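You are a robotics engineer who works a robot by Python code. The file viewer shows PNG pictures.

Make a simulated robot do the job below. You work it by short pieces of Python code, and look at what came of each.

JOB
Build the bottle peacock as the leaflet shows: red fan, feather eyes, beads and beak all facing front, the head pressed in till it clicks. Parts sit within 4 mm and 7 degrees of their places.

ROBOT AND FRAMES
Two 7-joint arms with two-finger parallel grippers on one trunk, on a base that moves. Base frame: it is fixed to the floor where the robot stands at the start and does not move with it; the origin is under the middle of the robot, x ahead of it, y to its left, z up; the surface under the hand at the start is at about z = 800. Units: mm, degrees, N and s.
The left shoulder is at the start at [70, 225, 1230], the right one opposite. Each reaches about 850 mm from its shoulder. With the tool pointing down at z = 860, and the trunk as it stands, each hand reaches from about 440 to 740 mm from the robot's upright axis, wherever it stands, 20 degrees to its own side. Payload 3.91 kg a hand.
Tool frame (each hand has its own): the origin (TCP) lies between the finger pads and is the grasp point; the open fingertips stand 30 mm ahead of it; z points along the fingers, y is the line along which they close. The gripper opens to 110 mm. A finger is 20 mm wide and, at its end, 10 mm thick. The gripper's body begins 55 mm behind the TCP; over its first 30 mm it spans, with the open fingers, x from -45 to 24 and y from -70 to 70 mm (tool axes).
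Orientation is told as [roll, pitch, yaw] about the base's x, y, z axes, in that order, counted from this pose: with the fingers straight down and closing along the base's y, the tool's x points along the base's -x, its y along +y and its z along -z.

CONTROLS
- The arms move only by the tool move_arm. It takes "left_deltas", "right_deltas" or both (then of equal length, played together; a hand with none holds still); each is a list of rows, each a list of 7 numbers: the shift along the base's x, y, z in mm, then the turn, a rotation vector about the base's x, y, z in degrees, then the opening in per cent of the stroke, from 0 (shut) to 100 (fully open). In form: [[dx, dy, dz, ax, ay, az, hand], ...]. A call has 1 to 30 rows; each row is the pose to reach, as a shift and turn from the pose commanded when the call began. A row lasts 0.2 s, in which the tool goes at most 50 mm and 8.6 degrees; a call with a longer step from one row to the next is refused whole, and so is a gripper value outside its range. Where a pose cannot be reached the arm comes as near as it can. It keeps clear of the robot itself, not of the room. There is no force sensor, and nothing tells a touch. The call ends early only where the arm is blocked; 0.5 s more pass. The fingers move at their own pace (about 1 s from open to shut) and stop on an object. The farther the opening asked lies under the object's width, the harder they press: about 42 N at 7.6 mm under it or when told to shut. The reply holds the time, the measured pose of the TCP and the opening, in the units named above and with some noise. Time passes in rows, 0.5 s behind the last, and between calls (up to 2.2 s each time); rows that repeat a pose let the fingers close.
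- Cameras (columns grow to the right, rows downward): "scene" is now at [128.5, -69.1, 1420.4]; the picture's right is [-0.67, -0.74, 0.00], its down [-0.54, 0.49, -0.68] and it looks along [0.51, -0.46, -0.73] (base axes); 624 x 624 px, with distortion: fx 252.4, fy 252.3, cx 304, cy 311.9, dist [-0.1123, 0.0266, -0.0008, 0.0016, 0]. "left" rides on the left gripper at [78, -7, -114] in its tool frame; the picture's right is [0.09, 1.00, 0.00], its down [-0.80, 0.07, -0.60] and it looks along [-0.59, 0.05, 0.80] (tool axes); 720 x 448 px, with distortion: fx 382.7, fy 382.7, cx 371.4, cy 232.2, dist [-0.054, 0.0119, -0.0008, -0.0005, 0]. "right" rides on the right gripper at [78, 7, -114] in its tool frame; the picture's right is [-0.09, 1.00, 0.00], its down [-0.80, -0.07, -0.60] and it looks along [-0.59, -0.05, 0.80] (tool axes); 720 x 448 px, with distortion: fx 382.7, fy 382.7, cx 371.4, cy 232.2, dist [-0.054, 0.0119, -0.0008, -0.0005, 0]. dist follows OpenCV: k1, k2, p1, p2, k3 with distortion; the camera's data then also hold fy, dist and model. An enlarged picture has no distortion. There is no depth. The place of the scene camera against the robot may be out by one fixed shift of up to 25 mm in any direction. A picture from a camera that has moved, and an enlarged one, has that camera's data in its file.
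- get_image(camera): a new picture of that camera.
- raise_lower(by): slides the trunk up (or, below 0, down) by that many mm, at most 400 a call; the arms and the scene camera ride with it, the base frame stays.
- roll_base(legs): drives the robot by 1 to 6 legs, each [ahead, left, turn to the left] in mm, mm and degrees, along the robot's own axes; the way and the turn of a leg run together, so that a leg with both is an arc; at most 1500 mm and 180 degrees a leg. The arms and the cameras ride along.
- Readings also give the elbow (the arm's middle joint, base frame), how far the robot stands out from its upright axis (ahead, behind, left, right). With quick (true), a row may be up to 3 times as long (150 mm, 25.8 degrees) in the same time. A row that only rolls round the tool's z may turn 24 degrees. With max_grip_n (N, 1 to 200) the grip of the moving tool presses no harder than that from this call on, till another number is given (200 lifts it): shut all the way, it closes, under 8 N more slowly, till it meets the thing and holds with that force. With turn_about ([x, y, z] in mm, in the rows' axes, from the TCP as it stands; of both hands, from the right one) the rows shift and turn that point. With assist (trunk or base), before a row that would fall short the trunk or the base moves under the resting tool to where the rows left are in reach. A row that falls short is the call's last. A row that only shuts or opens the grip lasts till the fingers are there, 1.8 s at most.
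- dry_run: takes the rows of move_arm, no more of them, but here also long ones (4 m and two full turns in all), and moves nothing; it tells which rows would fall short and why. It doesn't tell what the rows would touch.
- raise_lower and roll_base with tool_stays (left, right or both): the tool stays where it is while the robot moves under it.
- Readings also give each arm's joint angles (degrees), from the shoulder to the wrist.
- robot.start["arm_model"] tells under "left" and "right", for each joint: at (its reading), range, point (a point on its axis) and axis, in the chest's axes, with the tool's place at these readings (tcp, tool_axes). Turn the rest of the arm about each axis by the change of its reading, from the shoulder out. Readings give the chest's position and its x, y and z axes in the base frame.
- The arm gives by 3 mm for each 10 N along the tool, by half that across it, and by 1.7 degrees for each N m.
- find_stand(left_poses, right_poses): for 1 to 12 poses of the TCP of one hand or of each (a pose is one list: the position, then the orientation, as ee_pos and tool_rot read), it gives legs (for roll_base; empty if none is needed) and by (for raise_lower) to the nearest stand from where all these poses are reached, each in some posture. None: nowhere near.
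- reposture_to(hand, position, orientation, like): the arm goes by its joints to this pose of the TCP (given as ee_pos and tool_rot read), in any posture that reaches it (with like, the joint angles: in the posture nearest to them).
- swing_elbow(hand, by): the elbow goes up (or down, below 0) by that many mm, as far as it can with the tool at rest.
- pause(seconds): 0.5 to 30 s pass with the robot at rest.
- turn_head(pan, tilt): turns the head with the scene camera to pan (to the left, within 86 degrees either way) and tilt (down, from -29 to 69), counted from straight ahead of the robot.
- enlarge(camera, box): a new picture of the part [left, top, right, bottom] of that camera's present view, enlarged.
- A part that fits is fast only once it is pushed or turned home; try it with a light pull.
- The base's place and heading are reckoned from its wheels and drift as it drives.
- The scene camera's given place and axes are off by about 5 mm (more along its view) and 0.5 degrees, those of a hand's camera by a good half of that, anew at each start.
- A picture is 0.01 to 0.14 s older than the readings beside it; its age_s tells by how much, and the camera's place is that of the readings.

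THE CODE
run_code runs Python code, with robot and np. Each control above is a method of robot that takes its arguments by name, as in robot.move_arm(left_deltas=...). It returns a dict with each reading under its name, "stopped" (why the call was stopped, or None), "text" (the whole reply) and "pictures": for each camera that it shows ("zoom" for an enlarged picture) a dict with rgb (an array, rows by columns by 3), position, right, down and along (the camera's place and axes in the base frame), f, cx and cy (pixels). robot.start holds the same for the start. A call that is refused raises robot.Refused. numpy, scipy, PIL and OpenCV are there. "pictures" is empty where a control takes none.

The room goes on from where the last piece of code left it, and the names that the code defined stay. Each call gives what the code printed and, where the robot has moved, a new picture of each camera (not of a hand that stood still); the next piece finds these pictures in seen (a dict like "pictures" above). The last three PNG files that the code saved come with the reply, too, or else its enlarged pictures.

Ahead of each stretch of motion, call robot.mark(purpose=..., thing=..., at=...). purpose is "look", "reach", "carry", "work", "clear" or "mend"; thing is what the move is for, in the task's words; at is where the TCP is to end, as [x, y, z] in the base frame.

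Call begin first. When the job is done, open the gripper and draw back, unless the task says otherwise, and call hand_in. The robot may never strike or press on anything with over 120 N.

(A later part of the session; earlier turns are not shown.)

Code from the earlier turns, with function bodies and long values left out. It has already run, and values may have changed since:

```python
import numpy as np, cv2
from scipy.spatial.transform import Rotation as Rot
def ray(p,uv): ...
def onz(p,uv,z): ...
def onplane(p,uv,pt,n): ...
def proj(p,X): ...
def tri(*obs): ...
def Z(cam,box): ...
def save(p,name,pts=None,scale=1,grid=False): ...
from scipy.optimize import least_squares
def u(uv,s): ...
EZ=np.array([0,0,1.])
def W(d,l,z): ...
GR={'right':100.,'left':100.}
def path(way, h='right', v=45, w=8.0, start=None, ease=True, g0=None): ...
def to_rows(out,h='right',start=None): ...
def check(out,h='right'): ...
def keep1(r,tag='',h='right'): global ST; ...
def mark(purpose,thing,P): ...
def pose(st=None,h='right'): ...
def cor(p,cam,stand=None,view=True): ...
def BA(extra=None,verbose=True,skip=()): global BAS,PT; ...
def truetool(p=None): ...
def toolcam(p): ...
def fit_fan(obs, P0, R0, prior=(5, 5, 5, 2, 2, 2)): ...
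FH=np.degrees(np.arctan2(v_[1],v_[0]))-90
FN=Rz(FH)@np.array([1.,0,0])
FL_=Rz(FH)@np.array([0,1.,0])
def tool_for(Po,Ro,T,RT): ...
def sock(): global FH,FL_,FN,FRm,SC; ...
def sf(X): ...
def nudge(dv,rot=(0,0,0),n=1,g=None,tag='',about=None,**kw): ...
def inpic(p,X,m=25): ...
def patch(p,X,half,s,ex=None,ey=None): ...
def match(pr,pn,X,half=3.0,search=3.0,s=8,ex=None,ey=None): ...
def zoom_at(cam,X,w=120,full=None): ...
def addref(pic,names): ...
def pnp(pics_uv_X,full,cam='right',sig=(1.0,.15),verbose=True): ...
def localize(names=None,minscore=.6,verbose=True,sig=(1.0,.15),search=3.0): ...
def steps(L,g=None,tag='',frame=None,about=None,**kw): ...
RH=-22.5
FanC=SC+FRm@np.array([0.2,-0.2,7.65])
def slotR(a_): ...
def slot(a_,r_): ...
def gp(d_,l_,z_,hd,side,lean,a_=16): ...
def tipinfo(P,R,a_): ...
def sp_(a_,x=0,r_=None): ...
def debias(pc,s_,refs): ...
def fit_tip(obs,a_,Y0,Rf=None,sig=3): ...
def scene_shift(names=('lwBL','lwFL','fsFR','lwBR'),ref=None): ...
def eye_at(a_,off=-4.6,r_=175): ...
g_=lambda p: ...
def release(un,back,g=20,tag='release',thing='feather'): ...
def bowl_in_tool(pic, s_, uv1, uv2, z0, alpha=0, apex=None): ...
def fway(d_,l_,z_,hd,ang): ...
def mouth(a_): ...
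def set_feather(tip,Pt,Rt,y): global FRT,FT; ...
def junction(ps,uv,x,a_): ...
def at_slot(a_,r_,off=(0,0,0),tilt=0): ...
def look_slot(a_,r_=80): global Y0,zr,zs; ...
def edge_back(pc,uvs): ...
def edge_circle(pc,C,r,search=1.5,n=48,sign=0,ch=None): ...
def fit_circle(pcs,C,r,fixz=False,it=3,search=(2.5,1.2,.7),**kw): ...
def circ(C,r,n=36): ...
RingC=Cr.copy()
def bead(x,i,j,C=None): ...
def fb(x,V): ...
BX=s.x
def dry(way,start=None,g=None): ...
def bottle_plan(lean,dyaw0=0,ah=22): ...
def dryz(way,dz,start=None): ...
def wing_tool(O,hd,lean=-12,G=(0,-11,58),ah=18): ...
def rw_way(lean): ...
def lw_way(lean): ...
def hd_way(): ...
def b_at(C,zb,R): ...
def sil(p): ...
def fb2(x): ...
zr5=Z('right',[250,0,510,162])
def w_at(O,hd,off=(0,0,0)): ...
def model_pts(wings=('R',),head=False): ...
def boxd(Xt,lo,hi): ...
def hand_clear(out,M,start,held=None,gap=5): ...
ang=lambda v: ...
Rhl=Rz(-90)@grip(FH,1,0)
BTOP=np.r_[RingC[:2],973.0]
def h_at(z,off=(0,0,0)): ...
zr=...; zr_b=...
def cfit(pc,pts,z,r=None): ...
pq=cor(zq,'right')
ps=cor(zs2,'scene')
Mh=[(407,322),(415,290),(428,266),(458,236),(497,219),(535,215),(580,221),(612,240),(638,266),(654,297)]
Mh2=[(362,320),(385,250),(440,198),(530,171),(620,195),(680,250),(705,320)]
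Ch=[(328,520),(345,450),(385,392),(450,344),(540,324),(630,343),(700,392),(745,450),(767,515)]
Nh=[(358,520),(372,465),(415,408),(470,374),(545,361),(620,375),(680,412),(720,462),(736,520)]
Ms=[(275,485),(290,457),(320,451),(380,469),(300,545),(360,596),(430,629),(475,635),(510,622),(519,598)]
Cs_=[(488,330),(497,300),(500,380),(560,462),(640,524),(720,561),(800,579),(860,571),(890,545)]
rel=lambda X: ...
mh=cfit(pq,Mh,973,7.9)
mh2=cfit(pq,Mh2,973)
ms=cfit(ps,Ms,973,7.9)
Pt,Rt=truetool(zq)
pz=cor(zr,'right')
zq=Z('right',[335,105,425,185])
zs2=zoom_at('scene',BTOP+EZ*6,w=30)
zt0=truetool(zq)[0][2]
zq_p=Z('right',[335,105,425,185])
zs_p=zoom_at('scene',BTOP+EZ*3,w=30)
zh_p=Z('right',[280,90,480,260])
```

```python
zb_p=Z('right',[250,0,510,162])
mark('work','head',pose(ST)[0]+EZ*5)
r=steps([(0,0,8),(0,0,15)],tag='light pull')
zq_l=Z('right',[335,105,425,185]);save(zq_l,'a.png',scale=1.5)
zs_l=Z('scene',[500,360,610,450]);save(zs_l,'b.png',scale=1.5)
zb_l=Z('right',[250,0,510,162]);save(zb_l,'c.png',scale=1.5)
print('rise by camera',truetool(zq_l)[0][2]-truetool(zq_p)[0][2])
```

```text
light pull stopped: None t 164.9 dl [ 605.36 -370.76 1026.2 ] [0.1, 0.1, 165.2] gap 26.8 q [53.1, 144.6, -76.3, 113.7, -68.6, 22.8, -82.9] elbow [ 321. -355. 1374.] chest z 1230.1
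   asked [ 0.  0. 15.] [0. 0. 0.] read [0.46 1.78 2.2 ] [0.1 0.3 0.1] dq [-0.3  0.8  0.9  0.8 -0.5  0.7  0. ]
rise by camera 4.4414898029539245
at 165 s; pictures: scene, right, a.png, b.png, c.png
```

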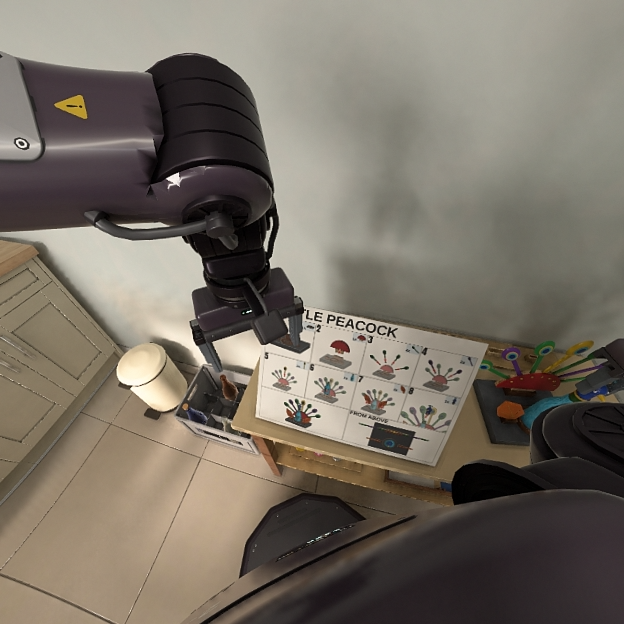

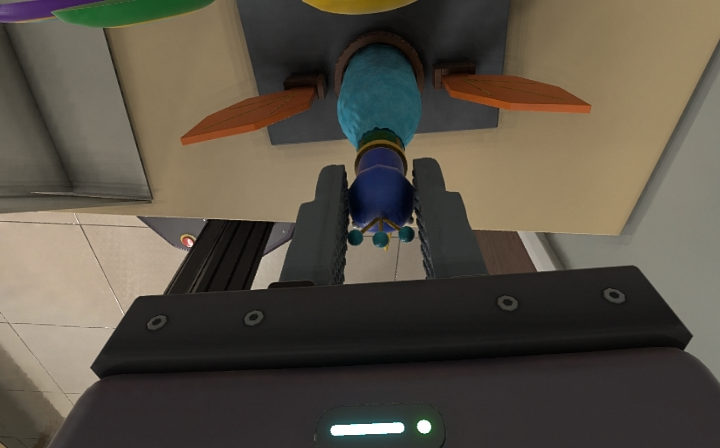

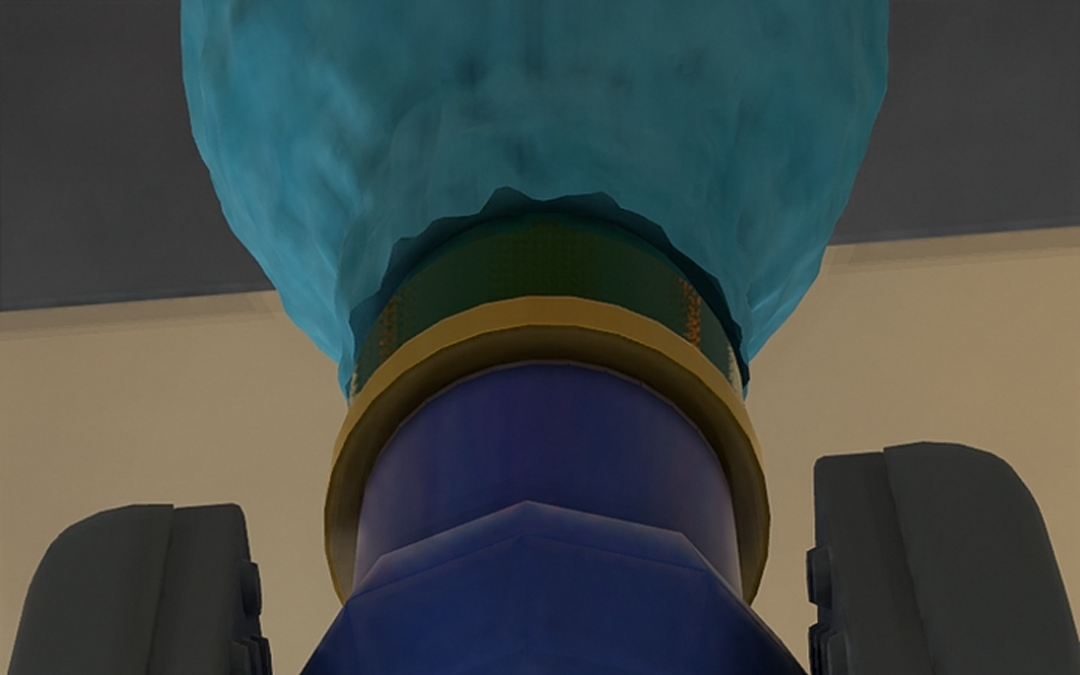

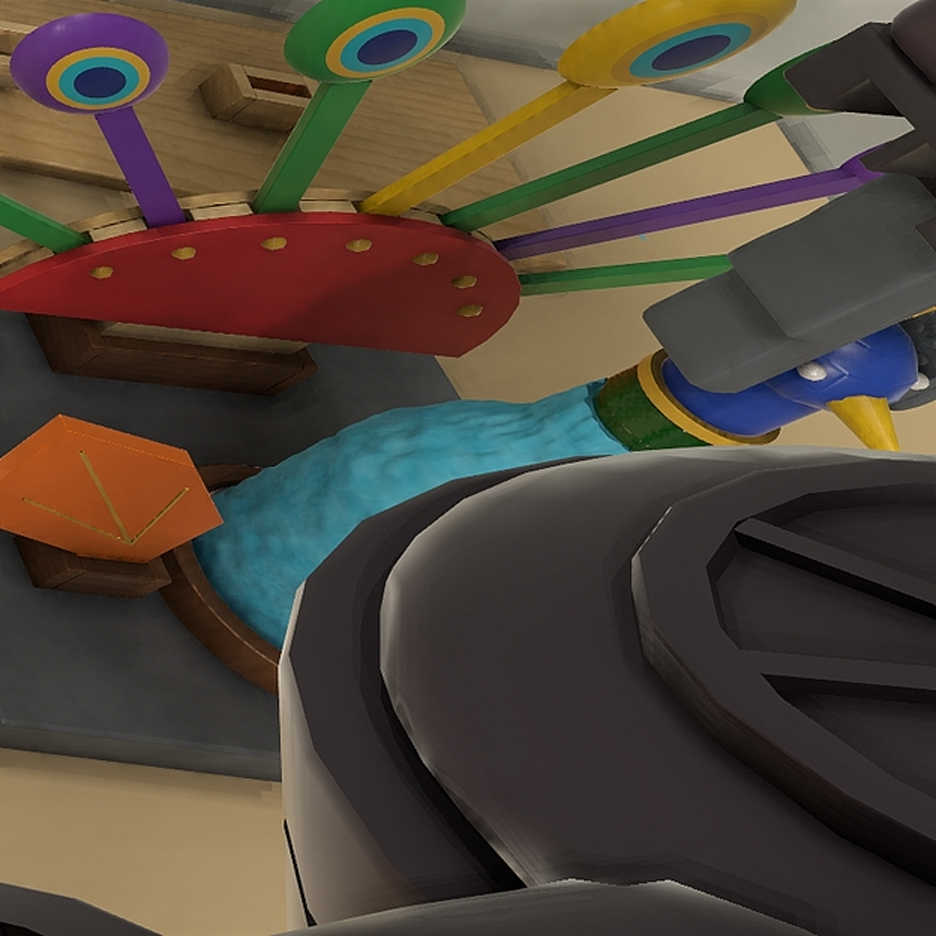

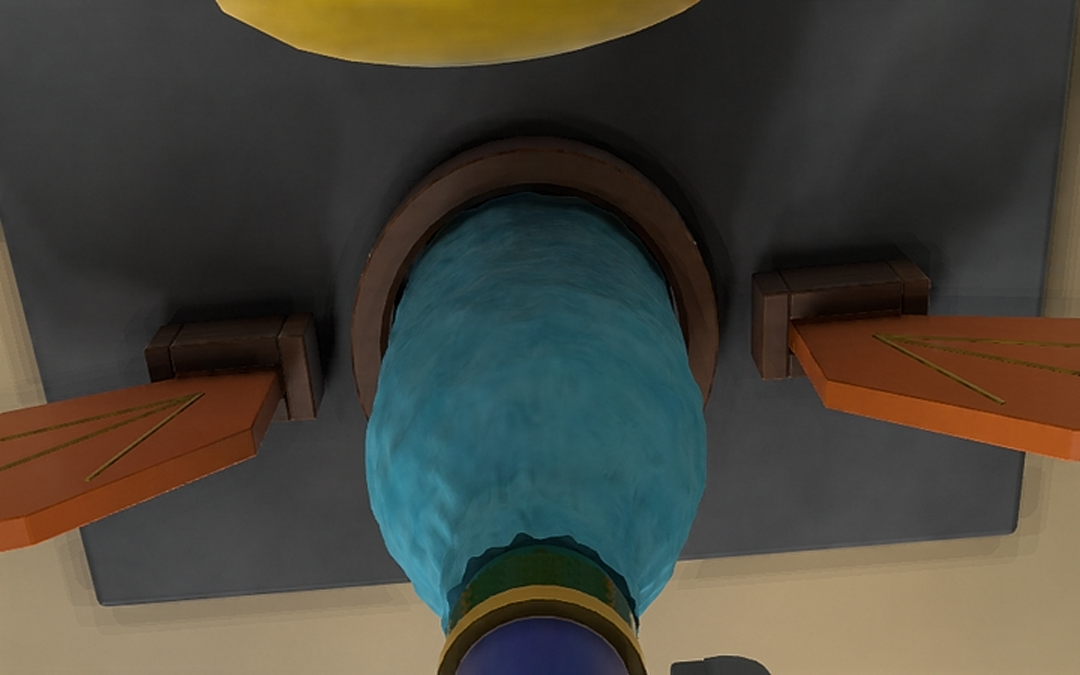

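```python
def tm(pa,pb,uv,h=18,sr=25):
    a=cv2.GaussianBlur(np.log(pa['rgb'].astype(np.float32)+10).sum(2),(0,0),1);b=cv2.GaussianBlur(np.log(pb['rgb'].astype(np.float32)+10).sum(2),(0,0),1);x,y=[int(round(t)) for t in uv]
    m=cv2.matchTemplate(b[y-h-sr:y+h+sr+1,x-h-sr:x+h+sr+1],a[y-h:y+h+1,x-h:x+h+1],cv2.TM_CCOEFF_NORMED);_,mx,_,(i,j)=cv2.minMaxLoc(m)
    dx=(m[j,i-1]-m[j,i+1])/(2*(m[j,i-1]-2*m[j,i]+m[j,i+1]));dy=(m[j-1,i]-m[j+1,i])/(2*(m[j-1,i]-2*m[j,i]+m[j+1,i]))
    return np.array([i+dx-sr,j+dy-sr]),mx
print('paper edge',tm(zq_l,zq_p,u((520,195),1.5),h=30),'collar',tm(zq_l,zq_p,u((400,370),1.5),h=30))
print('for scale, 8.5 mm before seating',tm(zq_p,zq,u((520,195),1.5),h=30,sr=50))
a_=np.array(u((100,603),1.5));b_=np.array(u((1016,531),1.5));da,db=tm(zb_l,zb_p,a_,sr=15)[0],tm(zb_l,zb_p,b_,sr=15)[0]
sc_=np.linalg.norm(b_+db-a_-da)/np.linalg.norm(b_-a_);pc=cor(zb_l,'right');dep=(PT['pFR']-pc['position'])@pc['along'];print('hand rise over plate, mm',(sc_-1)*dep/abs(pc['along'][2]))
```

```text
paper edge (array([-0.47,  0.31], dtype=float32), 0.9972931146621704) collar (array([-0.25, -0.15], dtype=float32), 0.9948896765708923)
for scale, 8.5 mm before seating (array([  0.88, -33.67], dtype=float32), 0.9934382438659668)
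hand rise over plate, mm 2.494418390316736
at 165 s; pictures: none, as the robot has not moved
```

```python
P0,R0=pose(ST)
mark('work','head',P0-EZ*3)
r=steps([(0,-.3,-3),(0,-.3,-5.5)],tag='set down')
P0,R0=pose(ST);Pend=W(585,-480,1135)
way=[(P0+EZ*62,R0,55),(W(600,-410,1105),R0,75),(Pend,R0,100)]
out=[(P0,R0,55)]+path(way,start=(P0,R0),g0=55)
M=np.r_[model_pts(('R','L'))]
print(hand_clear(out[2:],M,out[1][:2],gap=110),check(out))
rows=to_rows(out,start=(P0,R0));txt=robot.dry_run(right_deltas=rows)['text'];print(txt[:200])
for x in rows: print(np.round(x,1))
```

```text
set down stopped: None t 165.6 dl [ 604.8  -371.75 1024.7 ] [0.2, 0.2, 165.2] gap 26.8 q [53.2, 144.3, -76.8, 113.6, -68.1, 22.4, -82.7] elbow [ 320. -357. 1375.] chest z 1229.9
   asked [-0.  -0.3 -5.5] [0. 0. 0.] read [-0.69 -0.91 -1.5 ] [-0.1 -0.1 -0. ] dq [ 0.1 -0.3 -0.5 -0.1  0.5 -0.4  0.2]
{'fingers': (51, 0), 'body': (77, 0), 'cam': (94, 0), 'wrist': (117, 0)} ({'back': (165, 0), 'side': (111, 6), 'leaf': (169, 0), 'table': (191, 0)}, array([  45.,  146.,  -71.,   87.,  -83.,   36., -111.]), 2.8)
every row is in reach
[ 0.  0.  0.  0.  0.  0. 55.]
[ 0.   0.  20.1 -0.  -0.   0.  55. ]
[ 0.   0.  56.5 -0.  -0.   0.  55. ]
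[-13.8 -24.3  75.3  -0.   -0.    0.   69.5]
[-32.  -52.3  89.9  -0.   -0.    0.   83. ]
[-51.1 -80.  104.   -0.   -0.    0.   94.7]
[-59.7 -92.4 110.3  -0.   -0.    0.  100. ]
at 166 s; pictures: scene
```

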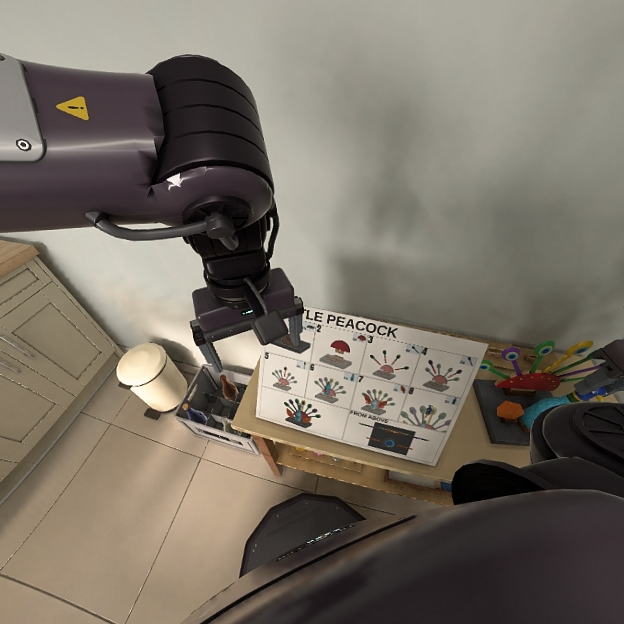

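```python
zb_d=Z('right',[250,0,510,162])
da,db=tm(zb_l,zb_d,a_,sr=15)[0],tm(zb_l,zb_d,b_,sr=15)[0];down=(np.linalg.norm(b_+db-a_-da)/np.linalg.norm(b_-a_)-1)*dep/abs(pc['along'][2]);print('lowered by',down)
if down>1.8:
    Pend=W(598,-500,1128)
    way=[(P0+EZ*66,R0,55),(W(603,-410,1106),R0,75),(Pend,R0,100)]
    out=[(P0,R0,55)]+path(way,start=(P0,R0),g0=55);print(check(out))
    rows=to_rows(out,start=(P0,R0));txt=robot.dry_run(right_deltas=rows)['text'];print(txt[:100])
    if txt.startswith('every row'):
        mark('clear','head',Pend)
        r=robot.move_arm(right_deltas=rows);GR['right']=100;keep1(r,'clear')
        zf1=Z('scene',[460,320,624,484]);save(zf1,'a.png',scale=1.6)
        zf2=Z('right',[0,0,400,250]);save(zf2,'b.png',scale=1.8)
```

```text
lowered by 2.523456669894459
({'back': (165, 0), 'side': (91, 6), 'leaf': (169, 0), 'table': (191, 0)}, array([  44.,  143.,  -72.,   81.,  -82.,   36., -113.]), 0.0)
every row is in reach
clear stopped: None t 168.3 dl [ 596.93 -498.83 1126.3 ] [0.0, 0.1, 165.2] gap 109.5 q [38.2, 146.0, -76.0, 84.4, -73.0, 42.6, -109.3] elbow [ 350. -324. 1419.] chest z 1230.9
at 168 s; pictures: scene, right, a.png, b.png
```

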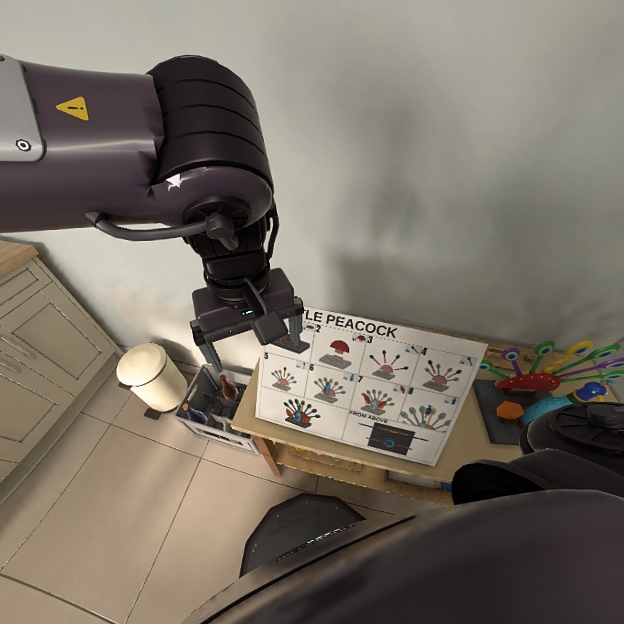

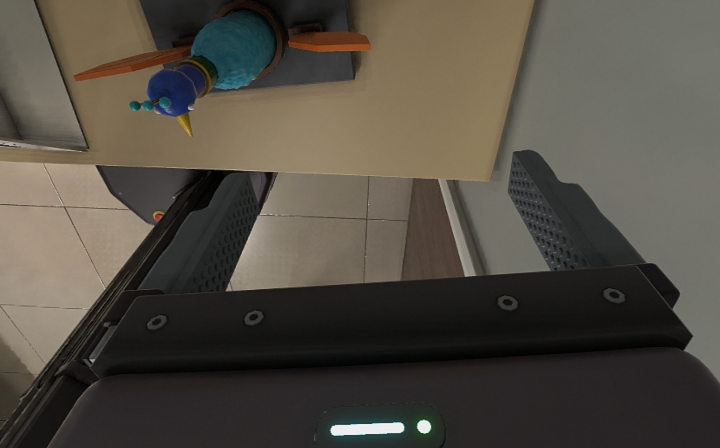

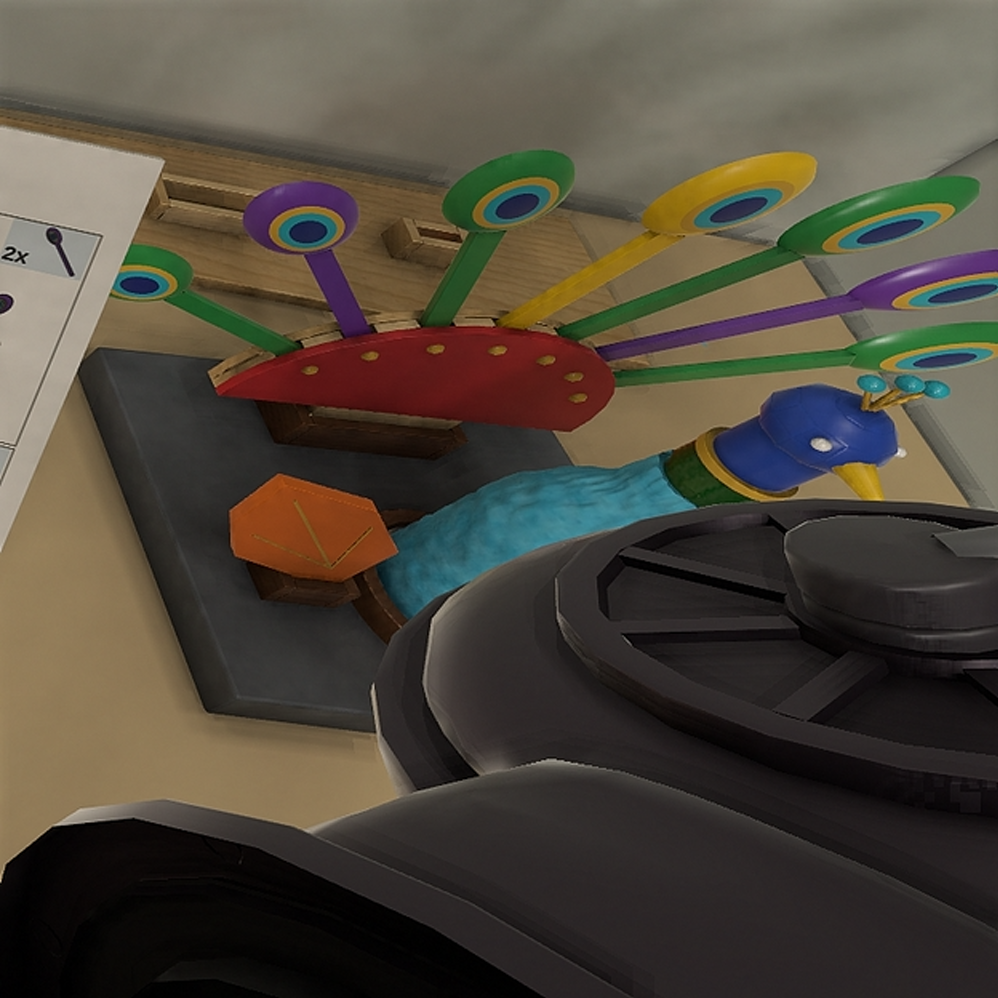

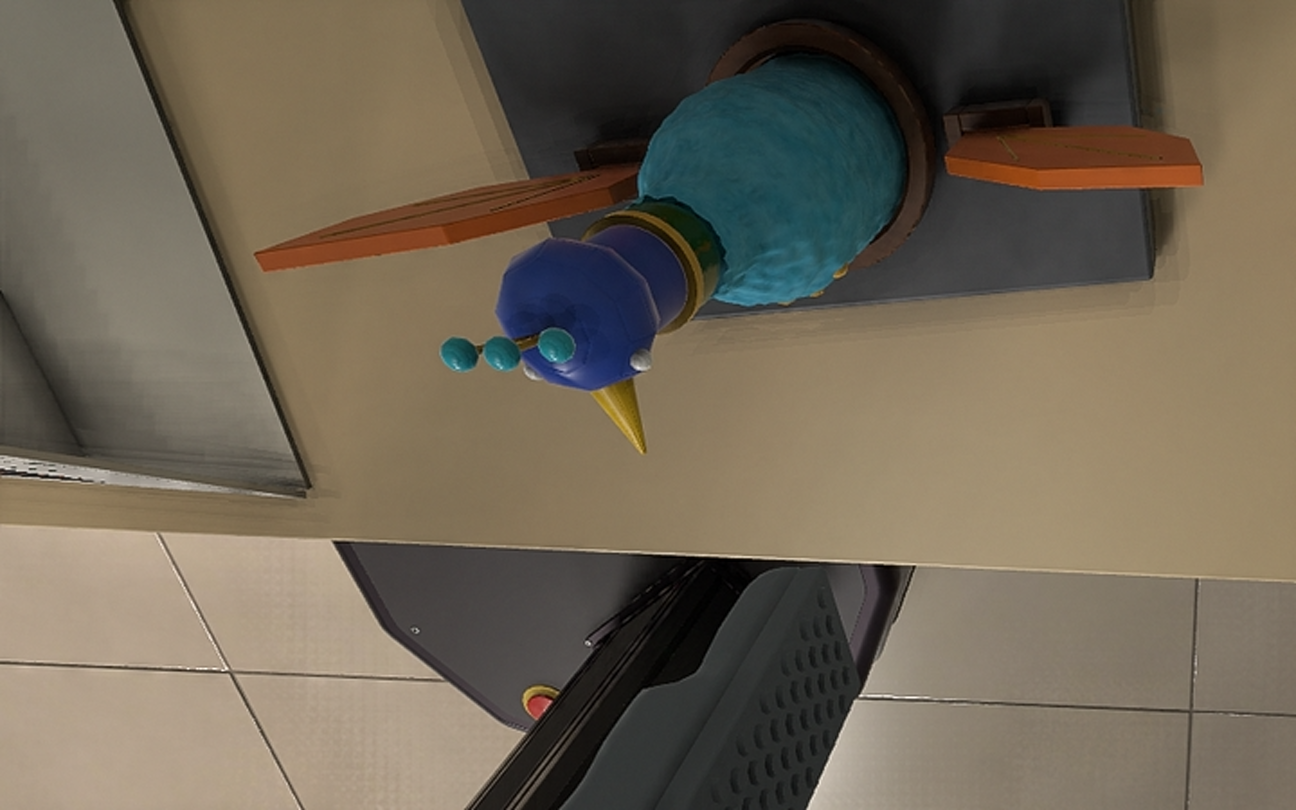

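```python
ph=debias(cor(zf2,'right'),1.8,[((1152,278),PT['pFR']),((1050,107),PT['rwBR']),((957,116),PT['rwBL'])])
ps=debias(cor(zf1,'scene'),1.6,[((467,440),PT['fsFR']),((361,596),PT['lwFR'])])
rel=lambda X:((X-BTOP)@FRm).round(1)
cr=[tri((ph,u(a,1.8)),(ps,u(b,1.6))) for a,b in (((459,354),(871,383)),((502,353),(909,385)),((556,345),(936,389)))]
for X,e in cr: print('crest',rel(X),e.round(1))
zc0=np.mean([cr[0][0][2],cr[2][0][2]]);cl,crr=onz(ph,u((459,354),1.8),zc0),onz(ph,u((556,345),1.8),zc0);v=(cl-crr)@FRm;print('crest yaw',np.degrees(np.arctan2(-v[0],v[1])).round(1))
bk=onz(ph,u((644,454),1.8),zc0-30.2);v=((cl+crr)/2-bk)@FRm;print('beak',rel(bk),'yaw',np.degrees(np.arctan2(v[1],v[0])).round(1))
for nm,v in (('left wing tip',(259,263)),('right wing tip',(1202,175))): print(nm,rel(onz(ph,u(v,1.8),925)))
X_=BX.copy();X_[0]=FH-RH-180;X_[3]+=23.7
zb=Z('right',[215,65,275,105]);pb=cor(zb,'right');pb['cx']+=(ph['cx']-zf2['cx'])*zb['f']/zf2['f'];pb['cy']+=(ph['cy']-zf2['cy'])*zb['f']/zf2['f']
save(zb,'a.png',pts=proj(pb,[bead(X_,0,j,BTOP) for j in(0,1,2)]+[bead(X_,1,1.5,BTOP)]),scale=1.5)
for a,uv in ((60,(140,284)),(40,(308,230)),(20,(513,206)),(0,(743,212)),(-20,(893,229)),(-40,(965,290)),(-60,(948,360))):
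    Xe=onplane(ps,u(uv,1.6),FanC+FN*-3.8,FN);Y=(Xe-FanC)@slotR(a);print('eye',a,'sideways %.1f radial %.1f  angle off %.1f'%(Y[1],Y[2],np.degrees(np.arctan2(Y[1],Y[2]-45))))
scene_shift(names=('fsFR','fsFL'))
```

```text
bias px [ 5.91 -0.47] scatter [[-3.5, 0.6], [0.4, -0.0], [3.1, -0.5]]
  bias px [-0.59 -0.3 ] scatter [[-0.5, -0.6], [0.5, 0.6]]
crest [ 1.2 10.5 60.1] [0.3 0.3]
crest [ 0.9  1.6 61.9] [0.5 0.5]
crest [ 1.2 -7.6 60.5] [0.4 0.4]
crest yaw 0.2
beak [-30.1   1.2  30.1] yaw 0.7
left wing tip [  0.1 123.6 -48. ]
right wing tip [  -0.1 -119.9  -48. ]
eye 60 sideways 3.8 radial 173.2  angle off 1.7
eye 40 sideways 3.5 radial 175.8  angle off 1.5
eye 20 sideways 2.8 radial 170.5  angle off 1.3
eye 0 sideways -9.7 radial 167.9  angle off -4.5
eye -20 sideways -0.1 radial 176.6  angle off -0.1
eye -40 sideways -1.8 radial 175.5  angle off -0.8
eye -60 sideways -2.5 radial 175.0  angle off -1.1
plate shift [('fsFR', [-0.22, 0.12], 0.81), ('fsFL', [-0.08, -0.02], 0.6)]
at 168 s; pictures: a.png
```

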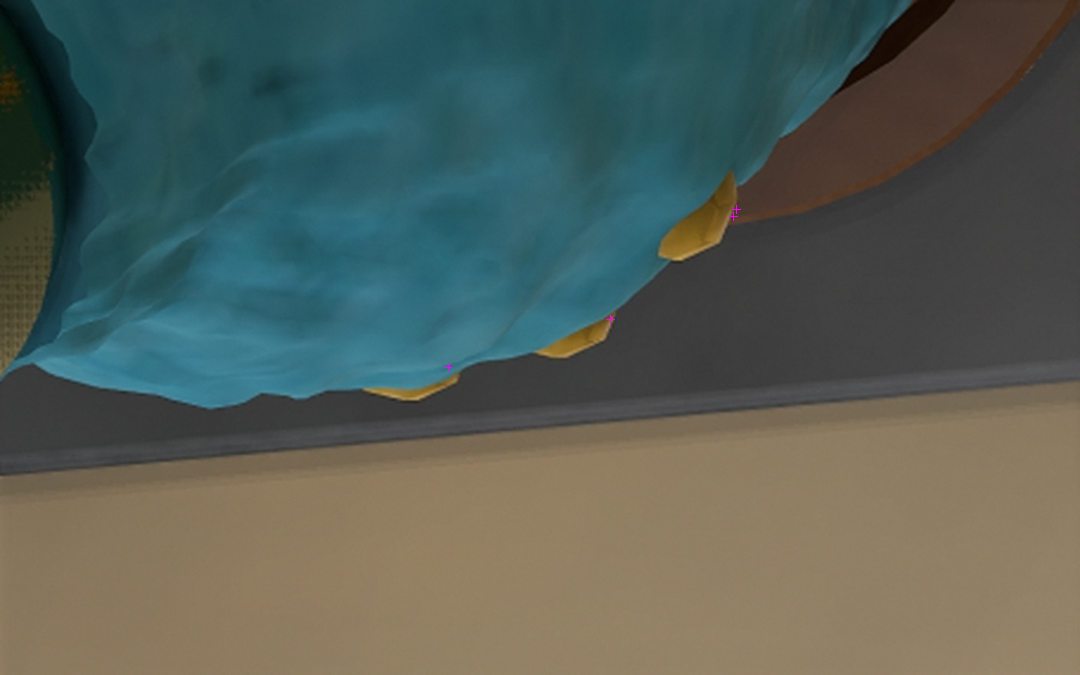

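```python
ph2=cor(zr_b,'right');ph3=cor(zr5,'right')
# yellow bowl: front-most silhouette from the hand camera above the bottle, eye from the scene camera
o,v=ray(ps,u((743,212),1.6))
for nm,pc_,uv in (('above head',ph2,u((560,31),2)),('above bottle',ph3,u((555,92),2))):
    oo,vv=ray(pc_,uv);nrm=np.cross(vv,FL_);nrm/=np.linalg.norm(nrm)
    t=((oo-o)@nrm)/(v@nrm);X=o+t*v;Y=(X-FanC)@slotR(0)
    print(nm,'eye (back,left,radial)',Y.round(1),'lean fwd %.1f side %.1f deg'%(np.degrees(np.arctan2(-(Y[0]+4.6),Y[2]-45)),np.degrees(np.arctan2(Y[1],Y[2]-45))))
zy=zoom_at('scene',slot(0,115),w=70);save(zy,'a.png',scale=1.4)
```

```text
above head eye (back,left,radial) [-10.    0.7 175.7] lean fwd 2.3 side 0.3 deg
above bottle eye (back,left,radial) [ -9.1  -0.8 174.6] lean fwd 2.0 side -0.3 deg
at 168 s; pictures: a.png
```

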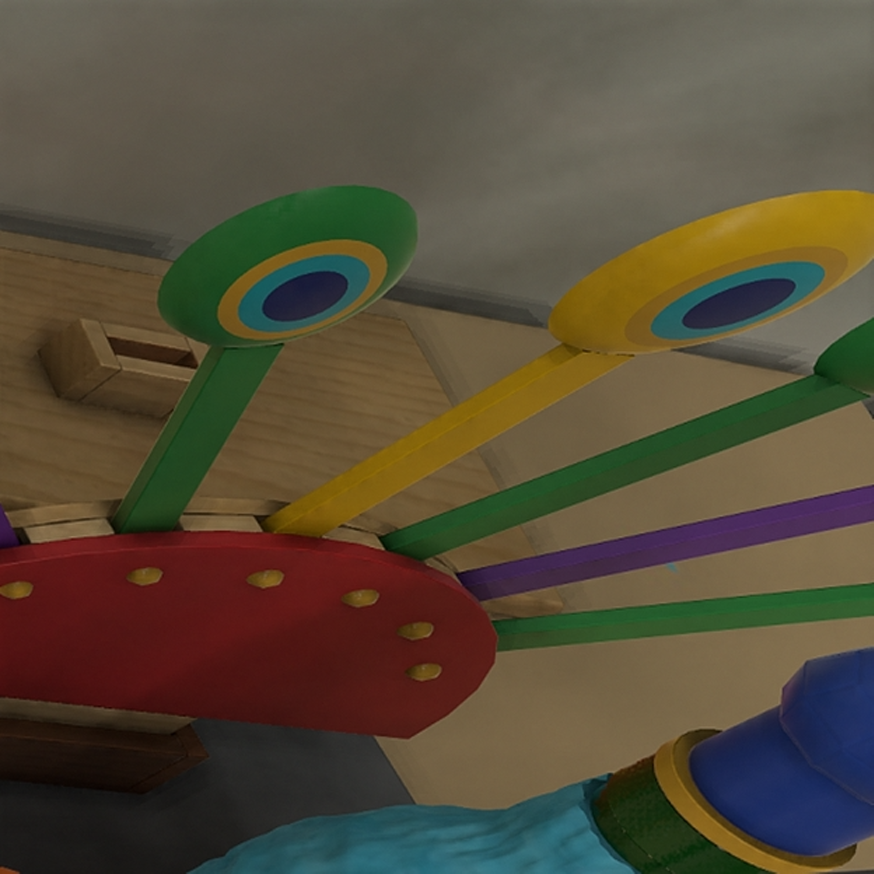

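Request:
hand_in()

```text
Handed in.
```

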